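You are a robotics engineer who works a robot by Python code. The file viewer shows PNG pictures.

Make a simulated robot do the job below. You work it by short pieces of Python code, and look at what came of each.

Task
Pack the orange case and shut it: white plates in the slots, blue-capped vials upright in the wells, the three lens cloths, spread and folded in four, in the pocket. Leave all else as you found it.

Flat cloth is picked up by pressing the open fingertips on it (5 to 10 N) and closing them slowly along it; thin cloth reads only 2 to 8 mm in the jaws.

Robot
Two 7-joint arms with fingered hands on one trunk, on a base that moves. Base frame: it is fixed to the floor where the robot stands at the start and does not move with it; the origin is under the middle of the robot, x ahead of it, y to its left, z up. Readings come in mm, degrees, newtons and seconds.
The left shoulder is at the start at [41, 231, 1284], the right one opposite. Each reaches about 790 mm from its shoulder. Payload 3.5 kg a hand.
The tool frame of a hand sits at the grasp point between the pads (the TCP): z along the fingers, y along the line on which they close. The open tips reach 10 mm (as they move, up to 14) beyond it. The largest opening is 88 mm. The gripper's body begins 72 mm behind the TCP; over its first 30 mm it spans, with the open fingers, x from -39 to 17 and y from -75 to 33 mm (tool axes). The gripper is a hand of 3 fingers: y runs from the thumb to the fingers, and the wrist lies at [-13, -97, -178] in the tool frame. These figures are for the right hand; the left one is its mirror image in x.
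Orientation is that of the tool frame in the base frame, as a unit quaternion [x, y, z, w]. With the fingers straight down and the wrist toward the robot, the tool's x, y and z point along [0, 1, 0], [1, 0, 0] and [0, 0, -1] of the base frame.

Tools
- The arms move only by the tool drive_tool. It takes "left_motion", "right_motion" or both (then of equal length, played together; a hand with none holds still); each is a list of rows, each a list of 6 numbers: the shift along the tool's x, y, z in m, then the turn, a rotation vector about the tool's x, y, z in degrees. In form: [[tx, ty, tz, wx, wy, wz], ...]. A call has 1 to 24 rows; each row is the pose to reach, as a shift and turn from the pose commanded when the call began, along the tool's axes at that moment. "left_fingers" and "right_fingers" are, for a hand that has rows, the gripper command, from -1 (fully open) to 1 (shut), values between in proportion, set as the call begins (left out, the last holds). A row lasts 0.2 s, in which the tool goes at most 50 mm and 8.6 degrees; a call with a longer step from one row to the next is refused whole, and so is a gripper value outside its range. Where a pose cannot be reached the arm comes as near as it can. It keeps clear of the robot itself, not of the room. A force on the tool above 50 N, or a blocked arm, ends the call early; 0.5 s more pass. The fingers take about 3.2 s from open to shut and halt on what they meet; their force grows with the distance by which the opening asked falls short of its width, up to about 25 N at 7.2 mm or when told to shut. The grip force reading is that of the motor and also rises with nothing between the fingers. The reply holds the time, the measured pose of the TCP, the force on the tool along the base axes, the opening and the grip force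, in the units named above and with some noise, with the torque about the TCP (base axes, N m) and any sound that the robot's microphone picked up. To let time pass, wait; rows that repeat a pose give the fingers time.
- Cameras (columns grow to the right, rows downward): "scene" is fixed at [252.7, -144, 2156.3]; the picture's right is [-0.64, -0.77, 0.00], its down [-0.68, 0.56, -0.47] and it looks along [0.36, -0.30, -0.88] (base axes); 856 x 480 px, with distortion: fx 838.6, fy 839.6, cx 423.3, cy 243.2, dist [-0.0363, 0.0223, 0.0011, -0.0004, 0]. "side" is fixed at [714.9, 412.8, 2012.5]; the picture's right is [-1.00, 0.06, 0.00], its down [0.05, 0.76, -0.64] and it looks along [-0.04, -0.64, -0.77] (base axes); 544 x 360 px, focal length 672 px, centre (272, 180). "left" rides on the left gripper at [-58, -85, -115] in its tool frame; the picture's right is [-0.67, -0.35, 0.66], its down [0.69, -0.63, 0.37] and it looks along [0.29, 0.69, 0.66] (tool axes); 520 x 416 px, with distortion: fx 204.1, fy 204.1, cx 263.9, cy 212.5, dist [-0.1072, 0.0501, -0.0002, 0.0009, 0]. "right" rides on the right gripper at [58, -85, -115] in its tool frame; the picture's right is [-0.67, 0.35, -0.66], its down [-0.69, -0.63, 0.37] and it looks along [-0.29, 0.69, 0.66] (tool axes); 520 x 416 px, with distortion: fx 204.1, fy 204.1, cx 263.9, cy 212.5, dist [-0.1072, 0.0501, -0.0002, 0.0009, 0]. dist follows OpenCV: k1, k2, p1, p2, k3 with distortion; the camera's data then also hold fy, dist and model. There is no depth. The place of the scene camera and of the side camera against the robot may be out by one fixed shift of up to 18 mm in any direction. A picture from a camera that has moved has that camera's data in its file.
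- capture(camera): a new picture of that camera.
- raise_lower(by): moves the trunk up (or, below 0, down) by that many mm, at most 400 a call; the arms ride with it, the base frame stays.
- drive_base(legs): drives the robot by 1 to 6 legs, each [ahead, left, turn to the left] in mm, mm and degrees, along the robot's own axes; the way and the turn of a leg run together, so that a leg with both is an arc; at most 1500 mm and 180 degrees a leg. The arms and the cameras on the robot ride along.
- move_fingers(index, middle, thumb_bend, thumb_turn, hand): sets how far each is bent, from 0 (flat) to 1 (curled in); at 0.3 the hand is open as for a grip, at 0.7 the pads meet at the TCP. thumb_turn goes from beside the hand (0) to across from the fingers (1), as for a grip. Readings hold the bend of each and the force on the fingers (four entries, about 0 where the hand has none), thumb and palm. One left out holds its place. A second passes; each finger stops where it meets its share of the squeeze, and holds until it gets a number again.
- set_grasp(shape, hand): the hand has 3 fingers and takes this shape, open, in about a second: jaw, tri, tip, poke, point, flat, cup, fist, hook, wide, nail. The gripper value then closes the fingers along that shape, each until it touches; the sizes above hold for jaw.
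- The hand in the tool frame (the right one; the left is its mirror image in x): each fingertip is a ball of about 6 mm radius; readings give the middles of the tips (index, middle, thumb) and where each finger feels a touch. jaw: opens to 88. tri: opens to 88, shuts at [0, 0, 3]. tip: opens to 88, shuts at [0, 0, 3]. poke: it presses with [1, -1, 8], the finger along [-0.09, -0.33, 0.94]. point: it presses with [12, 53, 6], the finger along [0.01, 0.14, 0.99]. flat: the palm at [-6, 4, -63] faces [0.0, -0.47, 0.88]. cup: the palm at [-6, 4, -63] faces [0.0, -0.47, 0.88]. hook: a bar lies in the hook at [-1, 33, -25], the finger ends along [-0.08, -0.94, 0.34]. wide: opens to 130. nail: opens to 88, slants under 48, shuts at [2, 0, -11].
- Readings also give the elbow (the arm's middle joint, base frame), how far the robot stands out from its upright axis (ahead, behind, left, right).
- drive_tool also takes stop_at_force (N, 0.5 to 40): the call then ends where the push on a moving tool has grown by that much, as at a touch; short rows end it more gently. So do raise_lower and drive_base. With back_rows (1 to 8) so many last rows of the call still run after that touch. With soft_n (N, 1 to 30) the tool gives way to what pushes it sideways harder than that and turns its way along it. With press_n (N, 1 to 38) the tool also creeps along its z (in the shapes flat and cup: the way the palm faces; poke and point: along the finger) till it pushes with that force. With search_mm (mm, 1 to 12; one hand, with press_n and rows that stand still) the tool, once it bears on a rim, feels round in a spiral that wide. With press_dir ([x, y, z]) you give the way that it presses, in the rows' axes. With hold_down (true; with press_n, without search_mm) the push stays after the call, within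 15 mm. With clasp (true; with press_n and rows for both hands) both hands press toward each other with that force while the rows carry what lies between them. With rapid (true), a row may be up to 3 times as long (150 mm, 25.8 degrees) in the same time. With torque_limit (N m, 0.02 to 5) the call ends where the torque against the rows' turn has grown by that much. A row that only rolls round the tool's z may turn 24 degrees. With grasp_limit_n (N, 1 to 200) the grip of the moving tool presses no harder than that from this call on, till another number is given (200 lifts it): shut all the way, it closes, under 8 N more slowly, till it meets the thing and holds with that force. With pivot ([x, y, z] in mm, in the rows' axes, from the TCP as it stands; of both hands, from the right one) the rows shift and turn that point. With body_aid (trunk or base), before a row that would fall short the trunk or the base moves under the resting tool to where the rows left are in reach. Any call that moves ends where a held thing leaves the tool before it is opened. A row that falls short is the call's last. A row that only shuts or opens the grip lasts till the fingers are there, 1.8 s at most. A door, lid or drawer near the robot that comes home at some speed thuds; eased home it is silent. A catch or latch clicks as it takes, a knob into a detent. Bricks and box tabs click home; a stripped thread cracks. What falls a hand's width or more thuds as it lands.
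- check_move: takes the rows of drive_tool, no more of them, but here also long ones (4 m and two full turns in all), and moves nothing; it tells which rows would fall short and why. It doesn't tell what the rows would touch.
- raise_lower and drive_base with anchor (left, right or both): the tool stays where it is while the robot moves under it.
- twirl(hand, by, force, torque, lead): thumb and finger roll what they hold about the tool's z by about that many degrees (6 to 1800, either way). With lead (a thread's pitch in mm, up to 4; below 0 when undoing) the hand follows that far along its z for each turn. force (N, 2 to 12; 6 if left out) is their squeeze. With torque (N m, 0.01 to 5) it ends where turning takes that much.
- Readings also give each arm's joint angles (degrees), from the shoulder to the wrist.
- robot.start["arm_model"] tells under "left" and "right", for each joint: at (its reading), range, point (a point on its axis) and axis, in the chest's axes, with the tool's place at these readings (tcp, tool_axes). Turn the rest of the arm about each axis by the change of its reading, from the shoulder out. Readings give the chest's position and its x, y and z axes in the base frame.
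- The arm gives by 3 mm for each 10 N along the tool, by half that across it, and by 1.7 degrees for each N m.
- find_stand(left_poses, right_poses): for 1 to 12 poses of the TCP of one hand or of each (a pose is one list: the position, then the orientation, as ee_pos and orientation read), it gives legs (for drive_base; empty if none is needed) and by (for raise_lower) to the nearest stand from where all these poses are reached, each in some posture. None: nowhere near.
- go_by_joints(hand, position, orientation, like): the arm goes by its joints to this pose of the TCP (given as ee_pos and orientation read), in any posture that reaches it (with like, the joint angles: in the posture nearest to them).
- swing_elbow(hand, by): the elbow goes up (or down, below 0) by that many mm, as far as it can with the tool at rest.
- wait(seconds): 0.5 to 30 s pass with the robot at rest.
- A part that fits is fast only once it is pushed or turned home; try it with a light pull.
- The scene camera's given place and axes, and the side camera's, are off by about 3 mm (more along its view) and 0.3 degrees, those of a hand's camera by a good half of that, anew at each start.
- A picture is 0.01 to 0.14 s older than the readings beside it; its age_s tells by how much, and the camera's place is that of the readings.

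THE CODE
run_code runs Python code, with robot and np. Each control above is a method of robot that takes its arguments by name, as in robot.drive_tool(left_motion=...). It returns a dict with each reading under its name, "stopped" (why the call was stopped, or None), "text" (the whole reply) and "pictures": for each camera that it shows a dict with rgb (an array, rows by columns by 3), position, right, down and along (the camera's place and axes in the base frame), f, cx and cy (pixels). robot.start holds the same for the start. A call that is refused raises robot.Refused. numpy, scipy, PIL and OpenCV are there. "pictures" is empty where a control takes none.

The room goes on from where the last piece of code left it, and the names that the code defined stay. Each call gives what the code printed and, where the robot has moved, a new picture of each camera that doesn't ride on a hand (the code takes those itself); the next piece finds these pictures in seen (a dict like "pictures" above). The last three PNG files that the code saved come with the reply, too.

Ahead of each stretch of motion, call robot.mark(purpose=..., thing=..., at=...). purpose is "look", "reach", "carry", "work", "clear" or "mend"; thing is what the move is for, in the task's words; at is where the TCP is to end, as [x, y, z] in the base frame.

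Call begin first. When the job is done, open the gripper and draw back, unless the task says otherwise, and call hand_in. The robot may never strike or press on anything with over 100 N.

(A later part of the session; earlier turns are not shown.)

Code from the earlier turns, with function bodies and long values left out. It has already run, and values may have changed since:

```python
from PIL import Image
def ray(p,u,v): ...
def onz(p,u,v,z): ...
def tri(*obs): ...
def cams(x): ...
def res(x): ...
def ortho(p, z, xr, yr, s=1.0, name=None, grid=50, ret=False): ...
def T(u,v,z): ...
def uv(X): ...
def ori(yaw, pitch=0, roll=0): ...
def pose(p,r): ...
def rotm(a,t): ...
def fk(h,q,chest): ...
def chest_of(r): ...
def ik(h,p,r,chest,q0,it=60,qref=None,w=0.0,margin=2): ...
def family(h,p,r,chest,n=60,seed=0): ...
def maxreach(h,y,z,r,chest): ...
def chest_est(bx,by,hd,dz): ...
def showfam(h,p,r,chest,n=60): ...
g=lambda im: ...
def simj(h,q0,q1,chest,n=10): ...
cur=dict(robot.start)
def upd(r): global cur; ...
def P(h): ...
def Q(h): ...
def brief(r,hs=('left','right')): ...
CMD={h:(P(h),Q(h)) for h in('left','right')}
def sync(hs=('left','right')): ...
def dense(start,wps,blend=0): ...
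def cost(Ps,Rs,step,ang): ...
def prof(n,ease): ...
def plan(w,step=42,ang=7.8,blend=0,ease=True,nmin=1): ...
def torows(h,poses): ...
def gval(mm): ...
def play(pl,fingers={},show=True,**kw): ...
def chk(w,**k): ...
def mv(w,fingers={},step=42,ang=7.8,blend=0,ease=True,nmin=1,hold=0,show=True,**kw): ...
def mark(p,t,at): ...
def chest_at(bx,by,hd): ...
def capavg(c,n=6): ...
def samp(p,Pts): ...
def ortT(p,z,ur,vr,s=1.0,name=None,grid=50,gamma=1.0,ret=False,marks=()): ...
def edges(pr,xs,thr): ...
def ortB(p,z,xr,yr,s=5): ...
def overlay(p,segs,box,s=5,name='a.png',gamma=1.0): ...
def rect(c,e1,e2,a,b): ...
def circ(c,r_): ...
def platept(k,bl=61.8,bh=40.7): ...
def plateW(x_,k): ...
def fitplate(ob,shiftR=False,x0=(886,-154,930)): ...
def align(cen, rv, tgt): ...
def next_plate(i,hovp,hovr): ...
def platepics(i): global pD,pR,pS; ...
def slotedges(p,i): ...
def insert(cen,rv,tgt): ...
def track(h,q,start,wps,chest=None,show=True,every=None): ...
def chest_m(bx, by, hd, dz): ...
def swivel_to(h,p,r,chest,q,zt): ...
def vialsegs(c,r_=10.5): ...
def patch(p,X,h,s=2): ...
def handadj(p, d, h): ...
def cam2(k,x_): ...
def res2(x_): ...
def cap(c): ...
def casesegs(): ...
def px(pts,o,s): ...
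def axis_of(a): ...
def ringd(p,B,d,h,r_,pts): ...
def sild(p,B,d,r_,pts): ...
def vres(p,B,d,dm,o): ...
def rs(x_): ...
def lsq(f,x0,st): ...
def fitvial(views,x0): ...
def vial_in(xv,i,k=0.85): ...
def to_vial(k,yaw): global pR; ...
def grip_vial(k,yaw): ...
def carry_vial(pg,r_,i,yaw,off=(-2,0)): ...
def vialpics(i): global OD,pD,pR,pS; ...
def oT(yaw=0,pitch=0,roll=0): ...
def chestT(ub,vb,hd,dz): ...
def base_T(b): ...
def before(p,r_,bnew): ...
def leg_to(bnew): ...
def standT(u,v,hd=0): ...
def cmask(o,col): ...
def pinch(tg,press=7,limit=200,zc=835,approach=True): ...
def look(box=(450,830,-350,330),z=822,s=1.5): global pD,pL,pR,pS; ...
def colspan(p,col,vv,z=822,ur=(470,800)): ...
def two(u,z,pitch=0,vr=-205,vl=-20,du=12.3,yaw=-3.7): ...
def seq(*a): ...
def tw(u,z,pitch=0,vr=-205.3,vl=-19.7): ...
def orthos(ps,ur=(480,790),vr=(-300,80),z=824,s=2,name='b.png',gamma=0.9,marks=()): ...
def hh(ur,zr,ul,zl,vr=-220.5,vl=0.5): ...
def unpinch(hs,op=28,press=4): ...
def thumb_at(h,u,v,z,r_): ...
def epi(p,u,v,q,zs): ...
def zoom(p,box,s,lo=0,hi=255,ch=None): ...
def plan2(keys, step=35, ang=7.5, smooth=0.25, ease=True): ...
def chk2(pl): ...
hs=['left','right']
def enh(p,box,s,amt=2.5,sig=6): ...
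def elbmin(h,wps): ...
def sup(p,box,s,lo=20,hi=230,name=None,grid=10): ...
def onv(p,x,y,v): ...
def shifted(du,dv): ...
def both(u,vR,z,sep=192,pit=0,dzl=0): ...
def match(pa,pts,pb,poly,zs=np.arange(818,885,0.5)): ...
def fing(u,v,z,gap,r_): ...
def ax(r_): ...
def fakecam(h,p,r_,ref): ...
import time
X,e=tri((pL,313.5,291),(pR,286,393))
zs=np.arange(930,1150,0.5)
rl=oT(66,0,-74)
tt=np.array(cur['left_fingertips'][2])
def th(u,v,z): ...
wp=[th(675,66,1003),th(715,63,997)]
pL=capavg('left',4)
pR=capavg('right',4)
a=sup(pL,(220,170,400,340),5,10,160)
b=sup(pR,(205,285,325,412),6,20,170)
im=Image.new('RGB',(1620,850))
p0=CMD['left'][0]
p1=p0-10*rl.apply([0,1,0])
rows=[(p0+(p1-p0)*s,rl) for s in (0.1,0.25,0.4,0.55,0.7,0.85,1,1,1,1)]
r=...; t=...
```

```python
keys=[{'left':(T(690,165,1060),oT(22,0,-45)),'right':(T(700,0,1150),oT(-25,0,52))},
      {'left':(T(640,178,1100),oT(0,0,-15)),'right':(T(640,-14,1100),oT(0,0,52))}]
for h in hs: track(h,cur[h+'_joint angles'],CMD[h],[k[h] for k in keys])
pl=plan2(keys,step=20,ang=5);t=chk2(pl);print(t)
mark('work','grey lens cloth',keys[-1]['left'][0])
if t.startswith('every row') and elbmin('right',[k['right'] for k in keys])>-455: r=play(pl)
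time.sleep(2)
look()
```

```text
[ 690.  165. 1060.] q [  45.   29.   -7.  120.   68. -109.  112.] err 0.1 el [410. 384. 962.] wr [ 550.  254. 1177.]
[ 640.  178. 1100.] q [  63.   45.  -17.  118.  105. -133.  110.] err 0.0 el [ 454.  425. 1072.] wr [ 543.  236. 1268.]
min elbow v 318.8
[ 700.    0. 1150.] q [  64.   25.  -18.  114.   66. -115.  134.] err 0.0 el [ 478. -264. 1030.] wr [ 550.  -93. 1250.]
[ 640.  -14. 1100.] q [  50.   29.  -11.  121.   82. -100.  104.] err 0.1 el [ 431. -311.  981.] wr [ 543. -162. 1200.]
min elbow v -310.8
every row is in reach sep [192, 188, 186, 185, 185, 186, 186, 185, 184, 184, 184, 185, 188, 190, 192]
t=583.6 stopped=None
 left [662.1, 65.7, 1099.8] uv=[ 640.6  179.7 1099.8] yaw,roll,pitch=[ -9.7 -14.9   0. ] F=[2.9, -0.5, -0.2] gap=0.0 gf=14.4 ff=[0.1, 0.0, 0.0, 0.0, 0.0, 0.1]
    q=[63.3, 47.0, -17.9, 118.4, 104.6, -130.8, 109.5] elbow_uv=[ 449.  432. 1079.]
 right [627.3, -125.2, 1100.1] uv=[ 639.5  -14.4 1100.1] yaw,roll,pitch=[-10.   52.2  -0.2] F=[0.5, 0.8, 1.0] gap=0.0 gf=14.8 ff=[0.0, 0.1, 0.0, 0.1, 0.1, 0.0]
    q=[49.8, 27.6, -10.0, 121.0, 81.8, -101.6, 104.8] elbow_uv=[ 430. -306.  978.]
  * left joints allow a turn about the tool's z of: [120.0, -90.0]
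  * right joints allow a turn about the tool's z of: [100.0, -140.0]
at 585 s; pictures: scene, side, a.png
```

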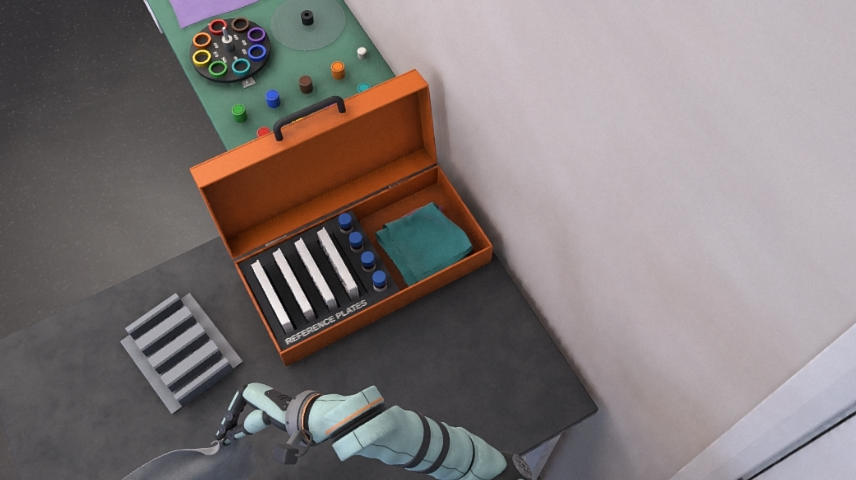

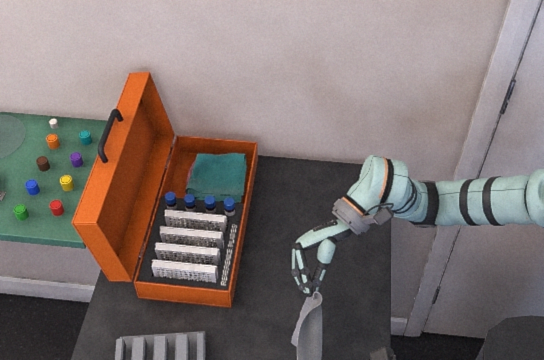

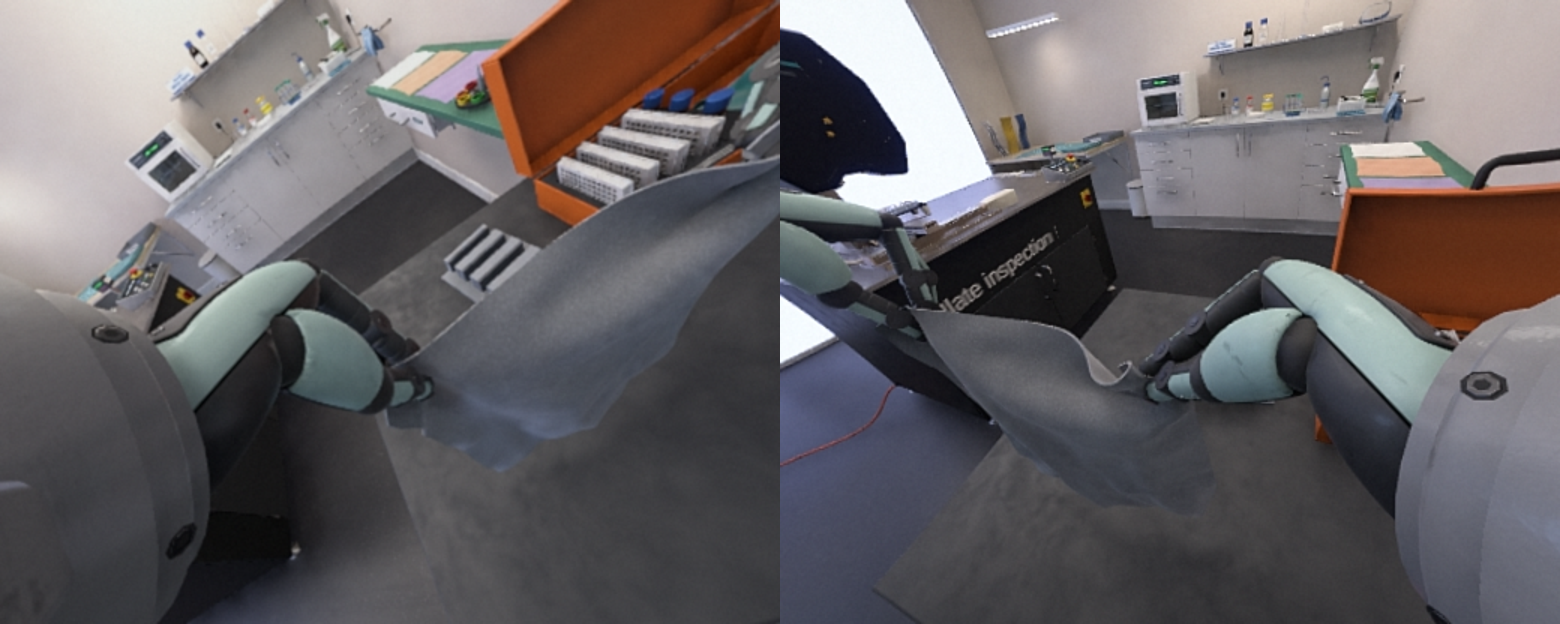

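```python
time.sleep(3)
pL=capavg('left',3);pR=capavg('right',3)
a=sup(pL,(240,90,520,330),4,30,170,grid=20);b=sup(pR,(70,190,310,360),5,30,150,grid=20)
a.save('a.png');b.save('b.png')
```

```text
at 585 s; pictures: a.png, b.png
```

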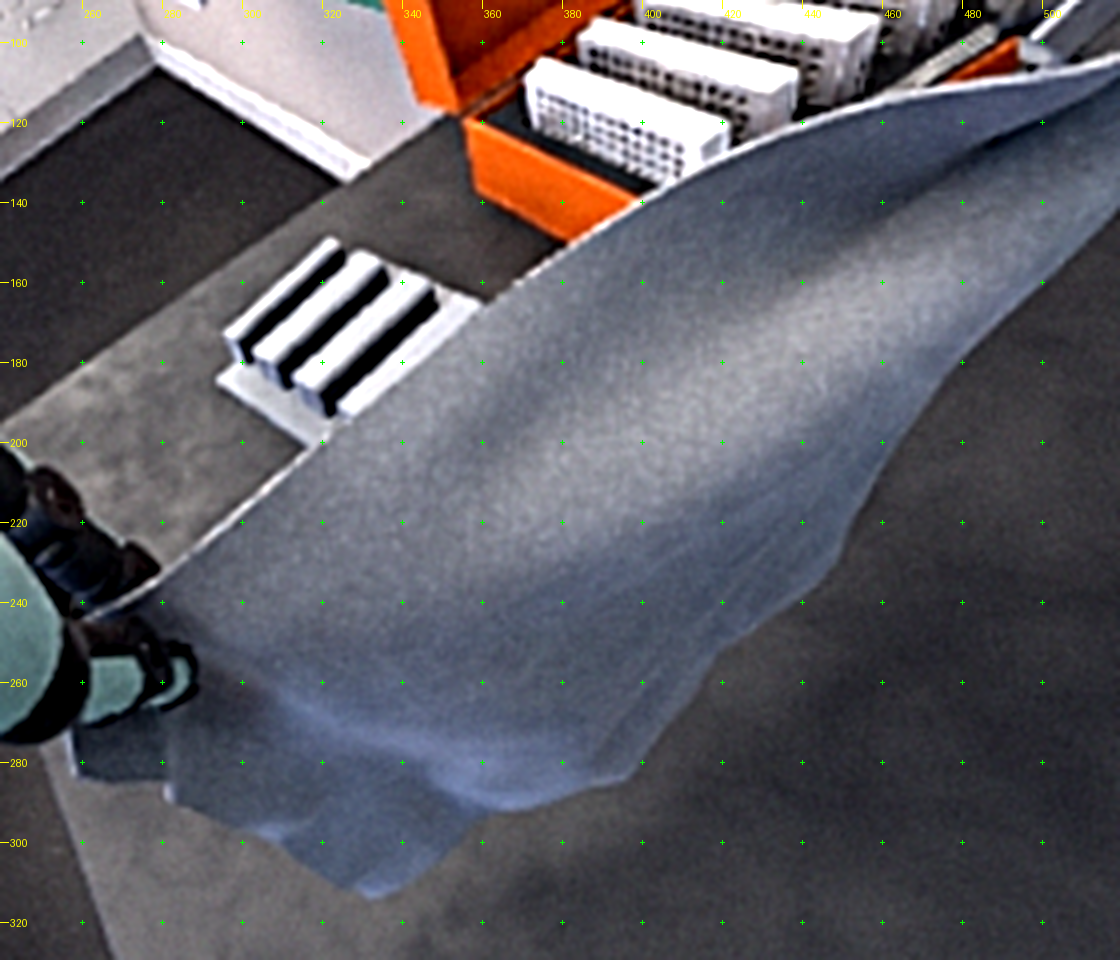

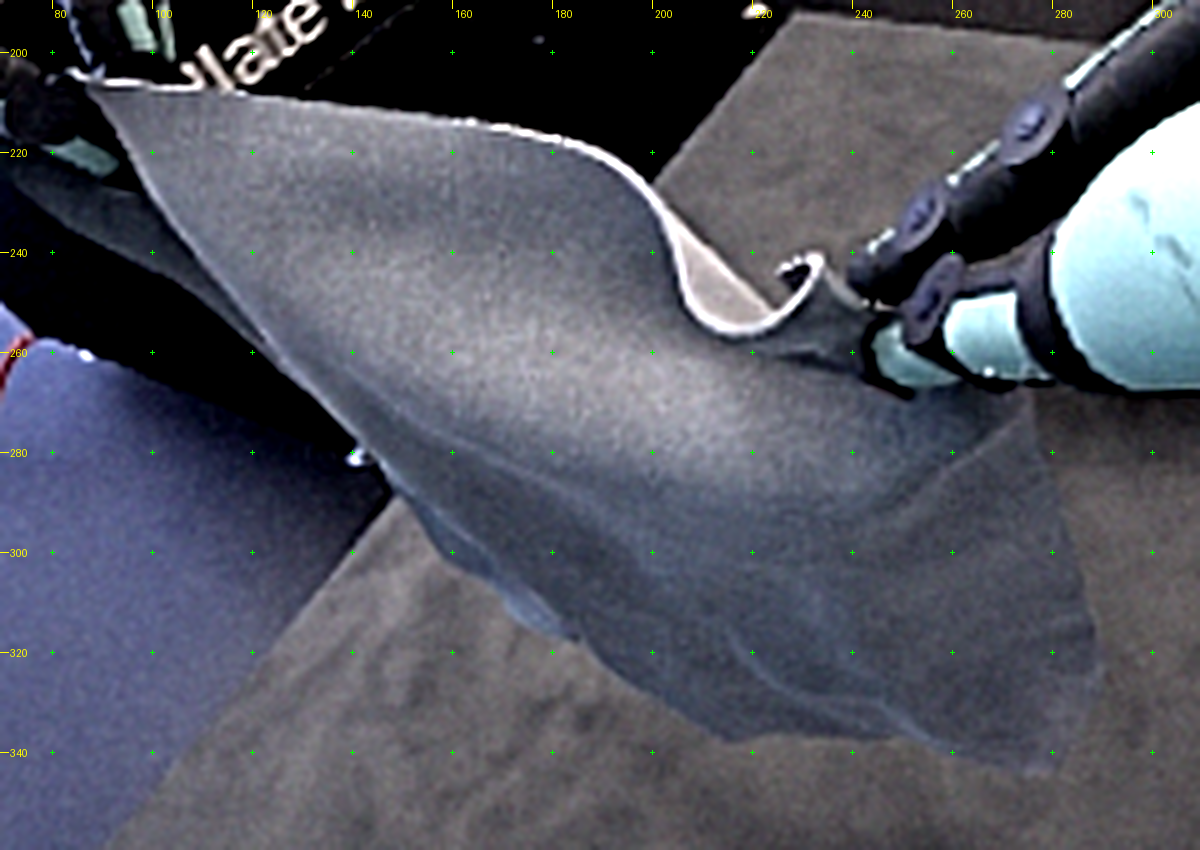

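```python
keys=[{'left':(T(600,188,1100),oT(0,0,-12)),'right':(T(600,-24,1100),oT(0,0,54))}]
pl=plan2(keys,step=12,ang=5);t=chk2(pl);print(t)
mark('work','grey lens cloth',keys[-1]['left'][0])
if t.startswith('every row'): r=play(pl)
time.sleep(3)
pL=capavg('left',3);pR=capavg('right',3)
a=sup(pL,(240,90,520,330),4,30,170,grid=20);b=sup(pR,(70,190,310,360),5,30,150,grid=20)
a.save('a.png');b.save('b.png')
```

```text
every row is in reach sep [194, 199, 204, 209, 212]
t=586.4 stopped=None
 left [623.4, 81.6, 1099.6] uv=[ 599.8  188.6 1099.6] yaw,roll,pitch=[-10.1 -12.2   0.1] F=[1.7, -6.7, -1.7] gap=0.0 gf=14.4 ff=[0.0, 0.0, 0.0, 0.0, 0.1, 0.0]
    q=[63.4, 53.8, -19.6, 127.1, 111.6, -132.4, 116.9] elbow_uv=[ 434.  457. 1098.]
 right [586.1, -126.7, 1099.8] uv=[ 599.2  -23.  1099.8] yaw,roll,pitch=[-10.2  54.1  -0.4] F=[1.9, 7.1, 0.1] gap=0.0 gf=15.0 ff=[0.0, 0.1, 0.0, 0.0, 0.1, 0.1]
    q=[45.3, 30.4, -8.9, 130.3, 83.9, -102.5, 110.6] elbow_uv=[ 412. -324.  968.]
  * left joints allow a turn about the tool's z of: [110.0, -90.0]
  * right joints allow a turn about the tool's z of: [100.0, -140.0]
at 588 s; pictures: scene, side, a.png, b.png
```

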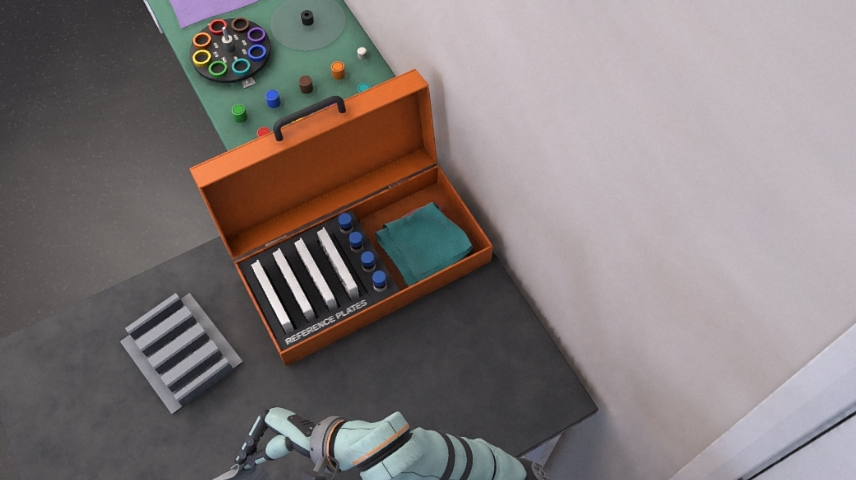

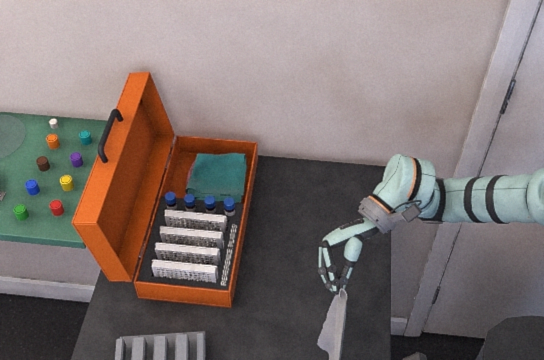

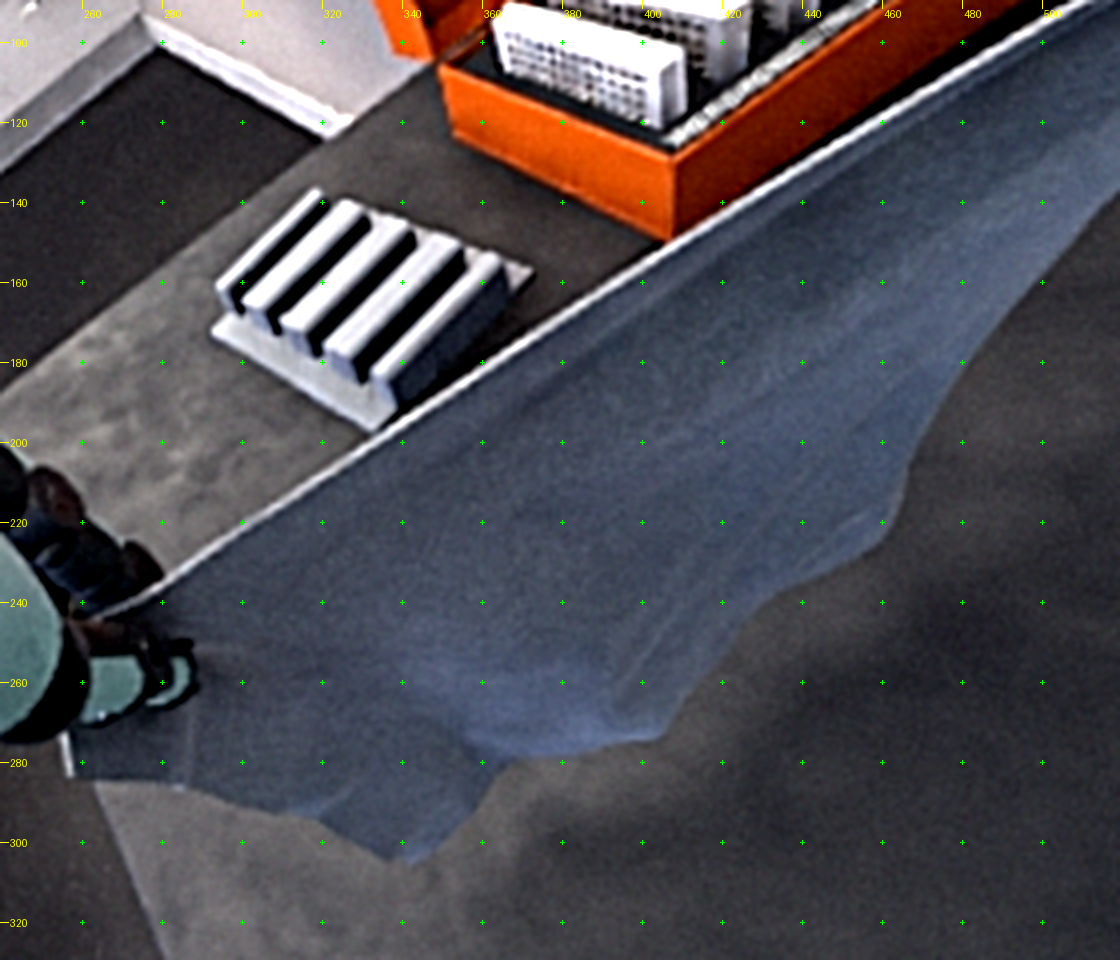

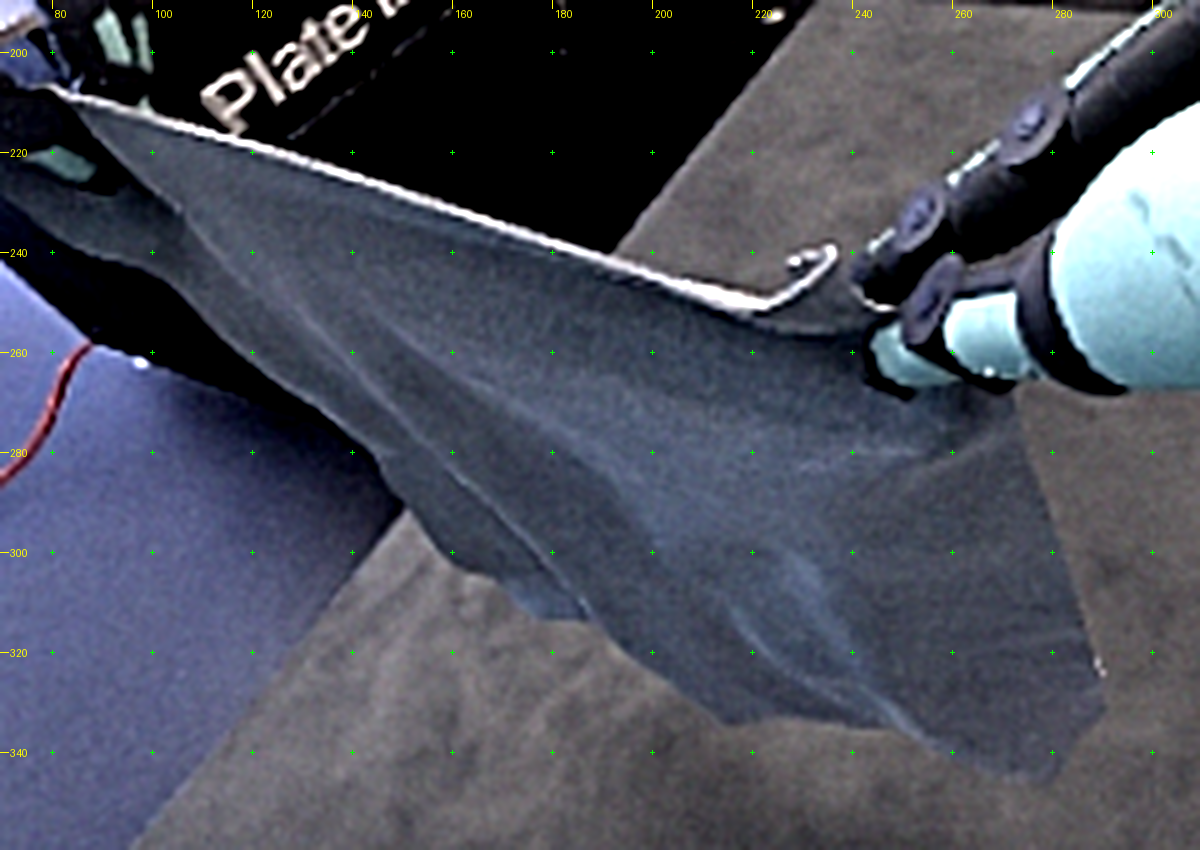

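```python
for n,obs in dict(D=[(pL,341,304),(pR,180,313)],mid=[(pL,404,273),(pR,216,334)],C=[(pL,461,220),(pR,280,345)],C2=[(pL,461,220),(pR,290,332)],C3=[(pL,470,193),(pR,290,332)],side=[(pL,318,294),(pR,160,302)]).items():
    X,e=tri(*obs);print(n,uv(X),e)
def bg(u,z,vR=-20,sep=204,pit=0,rR=50,rL=-12): return {'right':(T(u,vR,z),oT(0,pit,rR)),'left':(T(u,vR+sep,z),oT(0,pit,rL))}
keys=[bg(540,1085),bg(525,1060),bg(530,1035),bg(600,985),bg(680,915),bg(740,865),bg(757,846)]
for h in hs: track(h,cur[h+'_joint angles'],CMD[h],[k[h] for k in keys])
print(chk2(plan2(keys,step=20)))
```

```text
D [602.8 192.  844.5] [0.5, 0.5]
mid [585.2  86.3 873.2] [0.7, 0.7]
C [598.9 -20.4 885.6] [0.7, 0.7]
C2 [612.1 -27.5 877.3] [11.4, 11.4]
C3 [608.7 -35.6 925.5] [0.3, 0.3]
side [606.5 206.4 900.5] [12.8, 12.8]
[ 540.  184. 1085.] q [  63.   60.  -22.  140.  116. -131.  128.] err 0.1 el [ 421.  480. 1111.] wr [ 443.  233. 1256.]
[ 525.  184. 1060.] q [  53.   45.  -13.  143.  132. -163.  147.] err 5.5 el [ 426.  438. 1032.] wr [ 433.  233. 1233.]
[ 530.  184. 1035.] q [  47.   40.  -13.  143.  124. -163.  141.] err 5.8 el [411. 427. 998.] wr [ 438.  233. 1208.]
[600. 184. 985.] q [  37.   10.   -2.  130.   88. -161.  100.] err 5.6 el [376. 302. 908.] wr [ 503.  233. 1156.]
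[680. 184. 915.] q [  36.   12.   -4.  109.   55. -118.   64.] err 0.1 el [372. 308. 906.] wr [ 583.  233. 1086.]
[740. 184. 865.] q [ 41.  14.  -7.  90.  47. -96.  53.] err 0.1 el [392. 314. 922.] wr [ 643.  233. 1036.]
[757. 184. 846.] q [ 42.  14.  -8.  83.  45. -90.  49.] err 0.1 el [399. 313. 927.] wr [ 660.  233. 1017.]
min elbow v 275.0
[ 540.  -20. 1085.] q [  43.   34.  -13.  142.   85. -109.  122.] err 0.1 el [ 401. -343.  969.] wr [ 443. -164. 1190.]
[ 525.  -20. 1060.] q [  34.   -0.   -0.  143.   92. -144.  115.] err 12.8 el [ 355. -188.  893.] wr [ 440. -165. 1166.]
[ 530.  -20. 1035.] q [  28.   -6.   -0.  143.   82. -139.  101.] err 12.8 el [ 319. -164.  878.] wr [ 438. -165. 1140.]
[600. -20. 985.] q [  26.  -10.    5.  127.   66. -118.   74.] err 5.1 el [ 310. -147.  878.] wr [ 503. -164. 1090.]
[680. -20. 915.] q [ 30.  -8.   9. 104.  58. -95.  52.] err 0.1 el [ 330. -156.  884.] wr [ 583. -164. 1020.]
[740. -20. 865.] q [ 37.  -5.  12.  83.  56. -79.  38.] err 0.1 el [ 364. -166.  901.] wr [ 643. -164.  970.]
[757. -20. 846.] q [ 40.  -4.  13.  75.  56. -74.  33.] err 0.1 el [ 376. -169.  909.] wr [ 660. -164.  951.]
min elbow v -342.8
right hand would fall short: row 5 (row 5: joint 4 at its end (1 is at the shoulder); short by 11.0 mm and 0.0 degrees; another posture of the arm reaches the last pose; with body_aid the robot looks for a place from which the rows are in reach) sep [210, 207, 205, 204, 203, 204, 203, 203, 203, 204, 203, 204, 204, 204, 204, 203, 203, 204, 203, 203, 203, 204]
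at 588 s; pictures: scene, side
```

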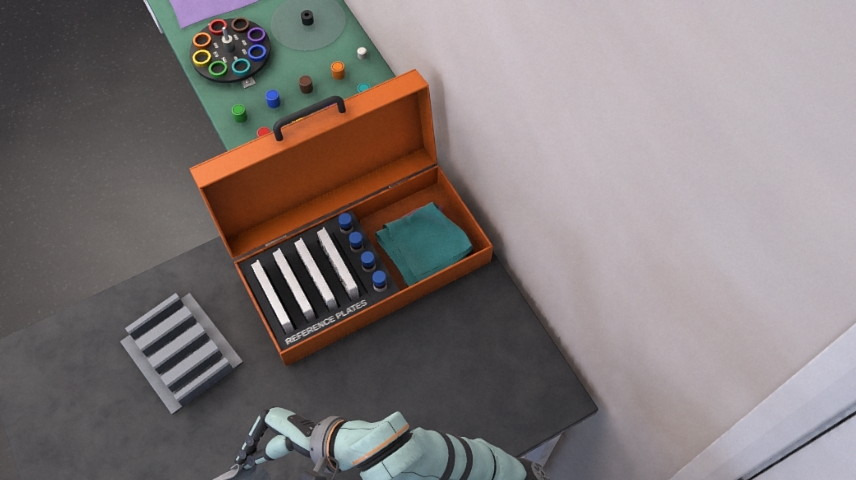

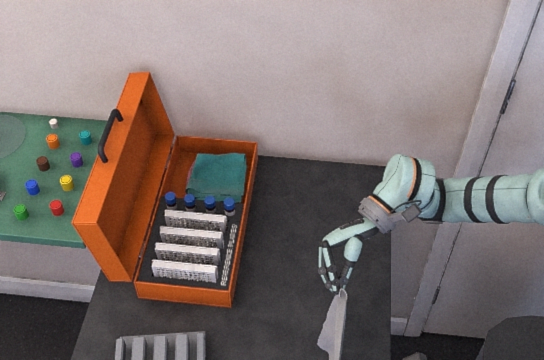

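```python
keys=[bg(575,1095)]
pl=plan2(keys,step=14);t=chk2(pl);print(t)
mark('work','grey lens cloth',T(452,-20,950))
if t.startswith('every row'):
    r=play(pl)
    r=upd(robot.drive_base(legs=[[-122,0,0]]));sync(hs);brief(r);print(r['robot x, y, heading'])
keys=[bg(452,1020),bg(456,945),bg(505,903),bg(560,888),bg(625,880)]
for h in hs: track(h,cur[h+'_joint angles'],CMD[h],[k[h] for k in keys])
print(chk2(plan2(keys,step=20)))
```

```text
every row is in reach sep [207, 203]
t=588.5 stopped=None
 right [561.7, -119.8, 1095.0] uv=[ 574.   -20.4 1095. ] yaw,roll,pitch=[-10.   50.2   0.2] F=[0.6, 1.7, 0.1] gap=0.0 gf=14.8 ff=[0.0, 0.0, 0.0, 0.0, 0.1, 0.0]
    q=[46.4, 33.3, -12.1, 135.7, 85.0, -106.9, 117.5] elbow_uv=[ 414. -336.  978.]
 left [598.2, 83.3, 1095.0] uv=[ 574.6  185.9 1095. ] yaw,roll,pitch=[-10.2 -12.2   0.3] F=[3.4, -0.2, -1.4] gap=0.0 gf=14.1 ff=[0.0, 0.1, 0.0, 0.0, 0.0, 0.0]
    q=[63.1, 56.4, -20.3, 132.6, 114.0, -132.3, 121.9] elbow_uv=[ 428.  466. 1103.]
  * left joints allow a turn about the tool's z of: [110.0, -40.0]
  * right joints allow a turn about the tool's z of: [40.0, -140.0]
t=590.4 stopped=None
 left [479.9, 105.2, 1094.2] uv=[ 454.3  186.9 1094.2] yaw,roll,pitch=[ -9.9 -11.9   0.1] F=[2.7, 0.1, -0.9] gap=0.0 gf=13.9 ff=[0.0, 0.0, 0.1, 0.1, 0.0, 0.0]
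    q=[63.2, 56.3, -20.6, 132.4, 114.0, -132.4, 121.9] elbow_uv=[ 307.  466. 1104.]
 right [444.2, -97.8, 1094.5] uv=[ 454.4  -19.2 1094.5] yaw,roll,pitch=[-9.8 49.9  0.1] F=[-1.3, 4.6, 0.5] gap=0.0 gf=14.8 ff=[0.1, 0.0, 0.0, 0.0, 0.0, 0.0]
    q=[46.6, 33.4, -12.2, 135.4, 85.2, -107.0, 117.5] elbow_uv=[ 296. -336.  978.]
[23.2, 28.7, -9.9]
[ 452.  184. 1020.] q [  49.   48.  -21.  136.   97. -131.  115.] err 0.0 el [ 284.  456. 1024.] wr [ 355.  233. 1191.]
[456. 184. 945.] q [  34.   39.  -21.  134.   77. -123.  100.] err 0.0 el [237. 435. 952.] wr [ 359.  233. 1116.]
[505. 184. 903.] q [  33.   35.  -22.  121.   64. -109.   84.] err 0.0 el [234. 415. 936.] wr [ 408.  233. 1074.]
[560. 184. 888.] q [  38.   32.  -22.  107.   60. -100.   75.] err 0.0 el [258. 399. 944.] wr [ 463.  233. 1059.]
[625. 184. 880.] q [ 47.  29. -23.  90.  57. -90.  65.] err 0.1 el [294. 375. 964.] wr [ 528.  233. 1051.]
min elbow v 374.9
[ 452.  -20. 1020.] q [ 32.  27. -14. 135.  72. -98. 102.] err 0.0 el [ 233. -321.  917.] wr [ 355. -164. 1125.]
[456. -20. 945.] q [ 20.  23. -16. 130.  61. -84.  85.] err 0.0 el [ 175. -309.  884.] wr [ 359. -164. 1050.]
[505. -20. 903.] q [ 23.  21. -16. 116.  60. -74.  73.] err 0.0 el [ 186. -298.  884.] wr [ 408. -164. 1008.]
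[560. -20. 888.] q [ 29.  20. -16. 101.  62. -68.  65.] err 0.0 el [ 222. -287.  897.] wr [ 463. -164.  993.]
[625. -20. 880.] q [ 39.  18. -15.  83.  66. -61.  55.] err 0.1 el [ 268. -269.  922.] wr [ 528. -164.  985.]
min elbow v -334.1
every row is in reach sep [205, 205, 204, 204, 204, 203, 204, 204, 203, 204, 203, 204, 204, 203, 204, 204, 204, 204]
at 590 s; pictures: scene, side
```

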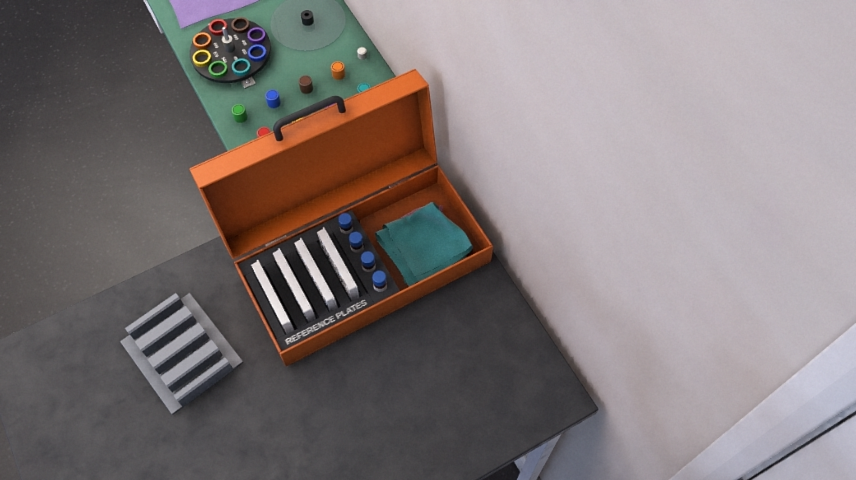

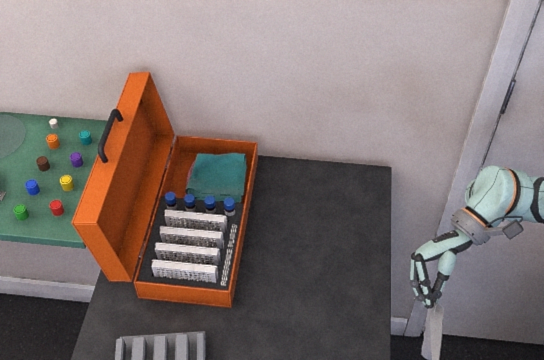

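```python
keys=[bg(442,1040),bg(444,950),bg(505,903),bg(560,888),bg(630,878)]
pl=plan2(keys,step=19);t=chk2(pl);print(t)
mark('work','grey lens cloth',T(755,-20,848))
if t.startswith('every row'): r=play(pl)
look()
```

```text
every row is in reach sep [205, 204, 204, 204, 203, 203, 204, 203, 204, 203, 204, 203, 203, 204, 203, 203, 204, 203, 204, 204]
t=598.3 stopped=None
 right [617.3, -129.6, 877.9] uv=[630.4 -20.4 877.9] yaw,roll,pitch=[-9.9 50.   0. ] F=[-0.8, 2.6, 1.1] gap=0.0 gf=14.7 ff=[0.0, 0.1, 0.1, 0.0, 0.1, 0.1]
    q=[40.2, 19.7, -16.6, 82.6, 66.4, -59.8, 54.9] elbow_uv=[ 272. -276.  927.]
 left [651.7, 71.2, 878.0] uv=[629.4 183.3 878. ] yaw,roll,pitch=[ -9.9 -12.1  -0.1] F=[2.2, -0.9, -0.1] gap=0.0 gf=14.0 ff=[0.1, 0.1, 0.0, 0.1, 0.0, 0.0]
    q=[47.1, 30.1, -23.9, 89.2, 57.7, -88.8, 65.4] elbow_uv=[295. 377. 969.]
  * left joints allow a turn about the tool's z of: [100.0, -110.0]
  * right joints allow a turn about the tool's z of: [110.0, -80.0]
at 599 s; pictures: scene, side, a.png
```

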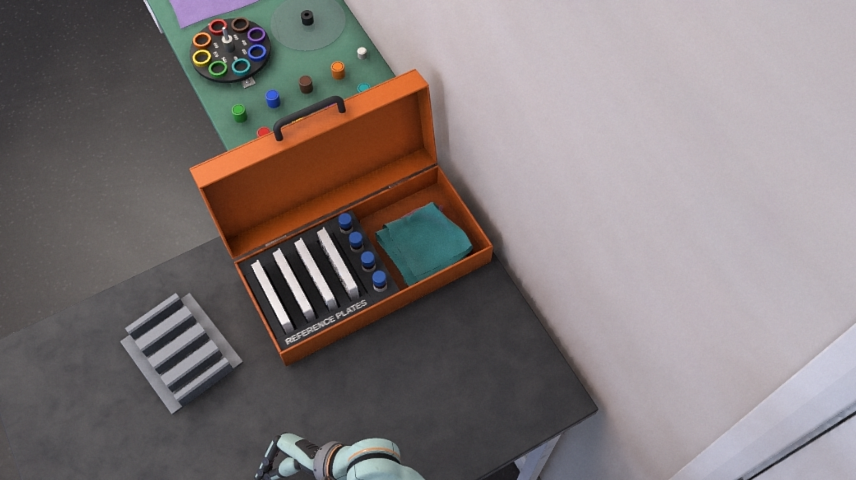

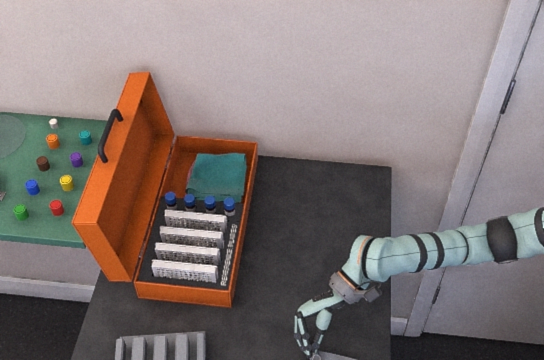

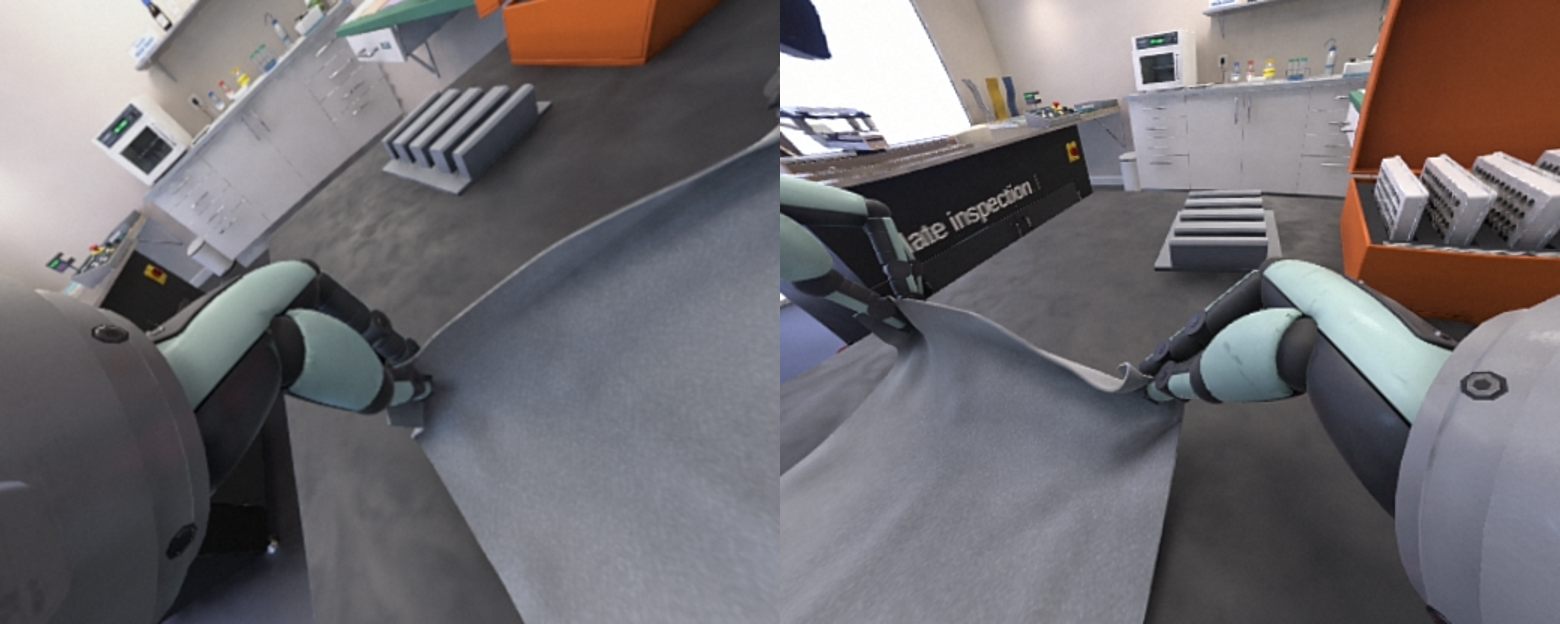

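```python
r=upd(robot.drive_base(legs=[[116,0,0]]));sync(hs);brief(r);print(r['robot x, y, heading'])
keys=[bg(752,858,rR=45),bg(753,845,rR=42)]
pl=plan2(keys,step=12);t=chk2(pl);print(t)
if t.startswith('every row') and not r['stopped']: r=play(pl)
look()
```

```text
t=601.0 stopped=None
 left [765.3, 51.2, 878.2] uv=[744.8 183.3 878.2] yaw,roll,pitch=[-10. -12.  -0.] F=[2.4, 0.5, -1.9] gap=0.0 gf=13.9 ff=[0.0, 0.0, 0.0, 0.1, 0.0, 0.1]
    q=[47.1, 30.1, -23.9, 89.2, 57.6, -88.8, 65.4] elbow_uv=[411. 377. 969.]
 right [730.0, -149.6, 878.2] uv=[744.9 -20.6 878.2] yaw,roll,pitch=[-9.9 50.   0.1] F=[-1.4, 2.2, 0.8] gap=0.0 gf=14.9 ff=[0.0, 0.0, 0.0, 0.0, 0.1, 0.1]
    q=[40.1, 19.7, -16.6, 82.8, 66.2, -59.8, 55.1] elbow_uv=[ 386. -275.  926.]
[140.6, 4.5, -9.7]
every row is in reach sep [203, 203, 203, 204]
t=602.9 stopped=None
 right [739.1, -150.4, 844.6] uv=[754.  -19.8 844.6] yaw,roll,pitch=[-9.9 42.1  0.2] F=[-2.5, 2.2, 0.7] gap=0.0 gf=14.7 ff=[0.0, 0.0, 0.1, 0.1, 0.0, 0.0]
    q=[42.3, 18.5, -19.5, 77.5, 60.1, -59.7, 53.9] elbow_uv=[ 394. -266.  931.]
 left [774.5, 49.7, 845.5] uv=[754.1 183.4 845.5] yaw,roll,pitch=[-10. -12.  -0.] F=[0.9, 1.5, -3.3] gap=0.0 gf=13.9 ff=[0.0, 0.0, 0.0, 0.0, 0.0, 0.0]
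    q=[46.4, 28.5, -25.3, 83.5, 53.7, -81.6, 61.1] elbow_uv=[408. 370. 962.]
  * left joints allow a turn about the tool's z of: [90.0, -100.0]
  * right joints allow a turn about the tool's z of: [100.0, -70.0]
at 603 s; pictures: scene, side, a.png
```

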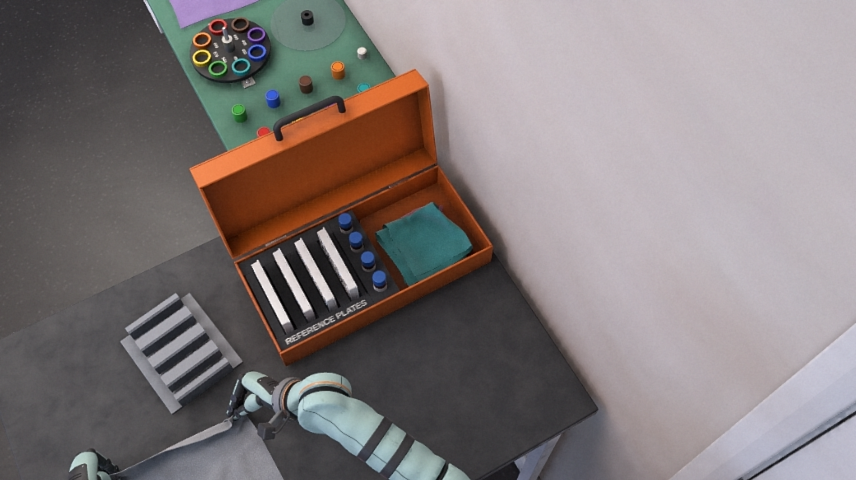

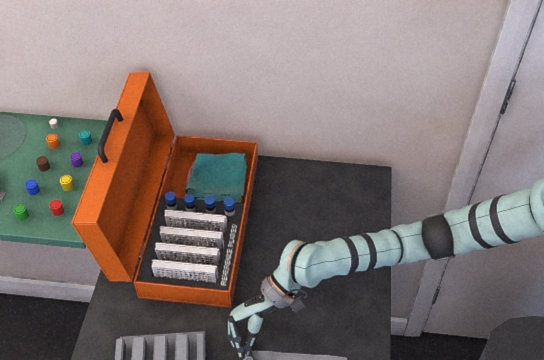

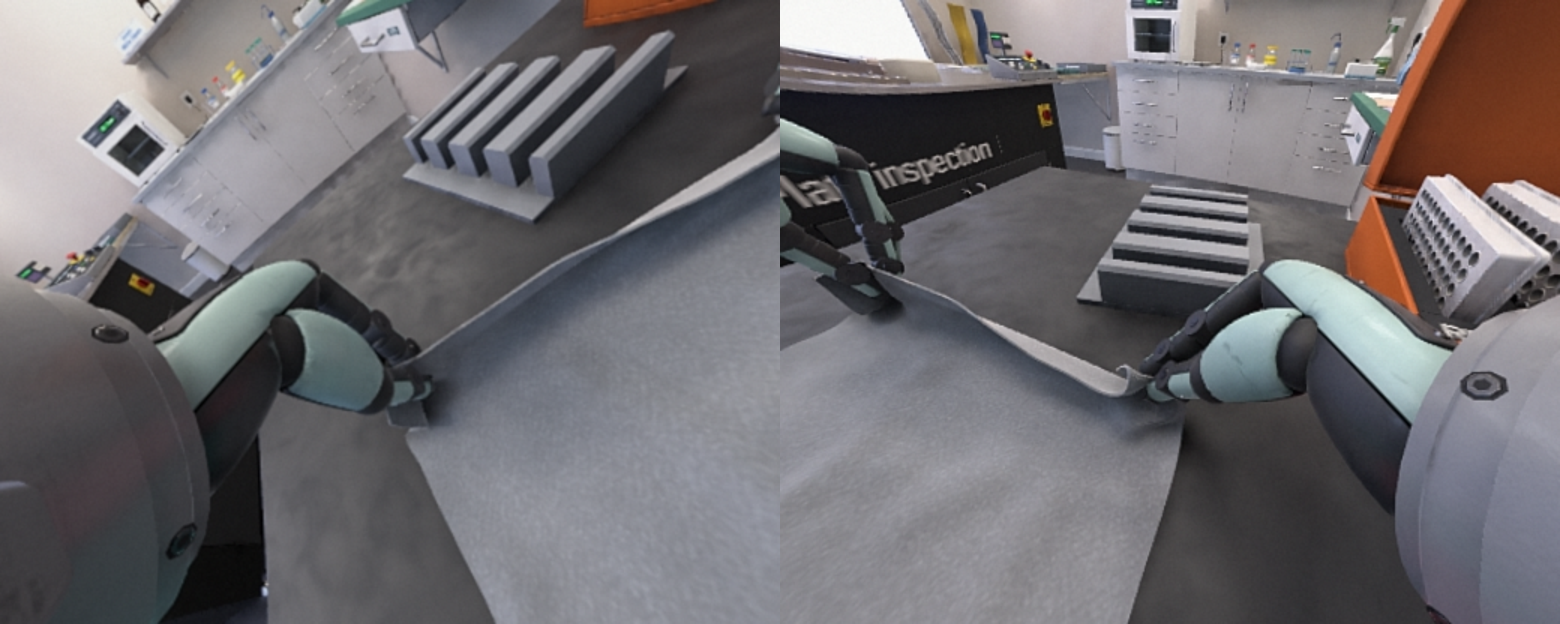

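```python
mark('clear','grey lens cloth',T(757,-20,885))
r=play({h:[CMD[h]]*6 for h in hs},{h:gval(30) for h in hs})
look()
```

```text
t=604.9 stopped=None
 left [774.4, 49.8, 845.6] uv=[754.  183.5 845.6] yaw,roll,pitch=[-10.  -11.9   0.1] F=[1.0, 1.7, -3.2] gap=29.2 gf=0.1 ff=[0.0, 0.1, 0.0, 0.0, 0.1, 0.0]
    q=[46.4, 28.5, -25.3, 83.5, 53.8, -81.6, 61.1] elbow_uv=[408. 370. 962.]
 right [739.0, -150.5, 844.7] uv=[753.9 -19.9 844.7] yaw,roll,pitch=[-9.8 42.1  0.1] F=[-2.5, 1.9, 0.7] gap=31.6 gf=0.0 ff=[0.0, 0.0, 0.0, 0.1, 0.0, 0.1]
    q=[42.3, 18.5, -19.5, 77.5, 60.1, -59.7, 53.9] elbow_uv=[ 394. -266.  931.]
  * left_mean force: [1.0, 1.71, -3.25]
  * right_mean force: [-2.59, 1.98, 0.72]
  * left joints allow a turn about the tool's z of: [90.0, -100.0]
  * right joints allow a turn about the tool's z of: [100.0, -70.0]
at 605 s; pictures: scene, side, a.png
```

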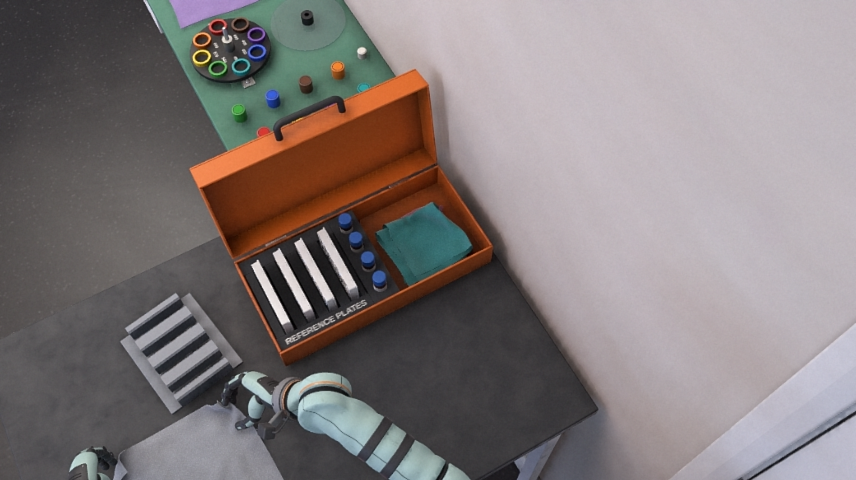

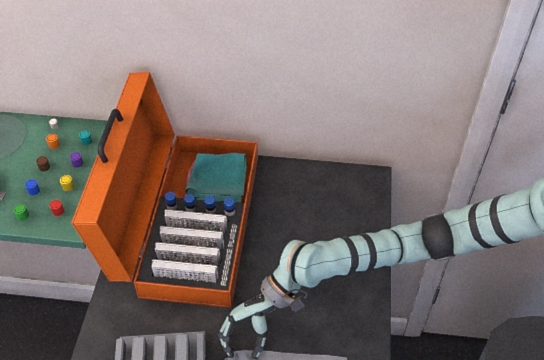

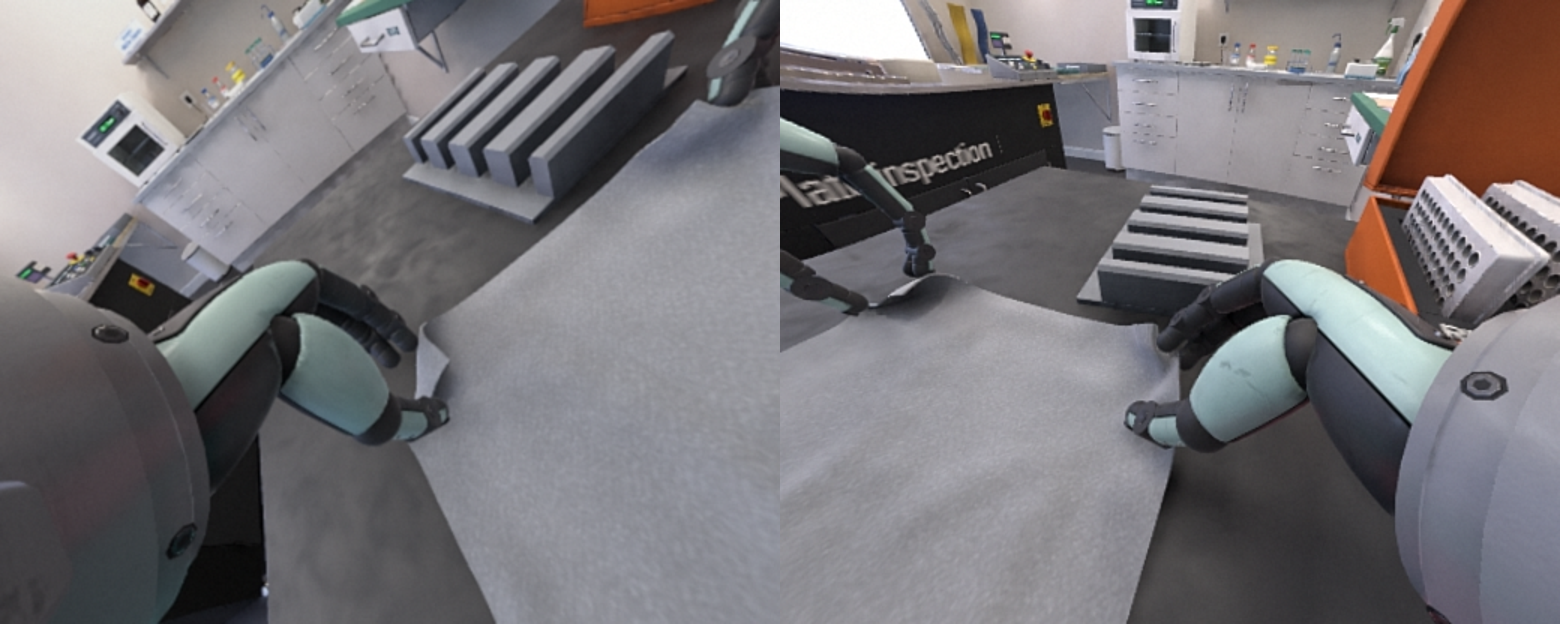

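```python
pL=capavg('left',8);pR=capavg('right',8);pS=capavg('scene',8)
a=sup(pL,(255,200,325,305),8,40,190);b=sup(pR,(30,170,130,225),8,30,190);c=sup(pS,(95,435,155,480),10,30,190)
im=Image.new('RGB',(1360,900));im.paste(a,(0,0));im.paste(b,(560,0));im.paste(c,(560,445));im.save('a.png')
orthos([pL,pR,pS],(650,820),(-60,240),823,2.6)
```

```text
at 605 s; pictures: a.png, b.png
```

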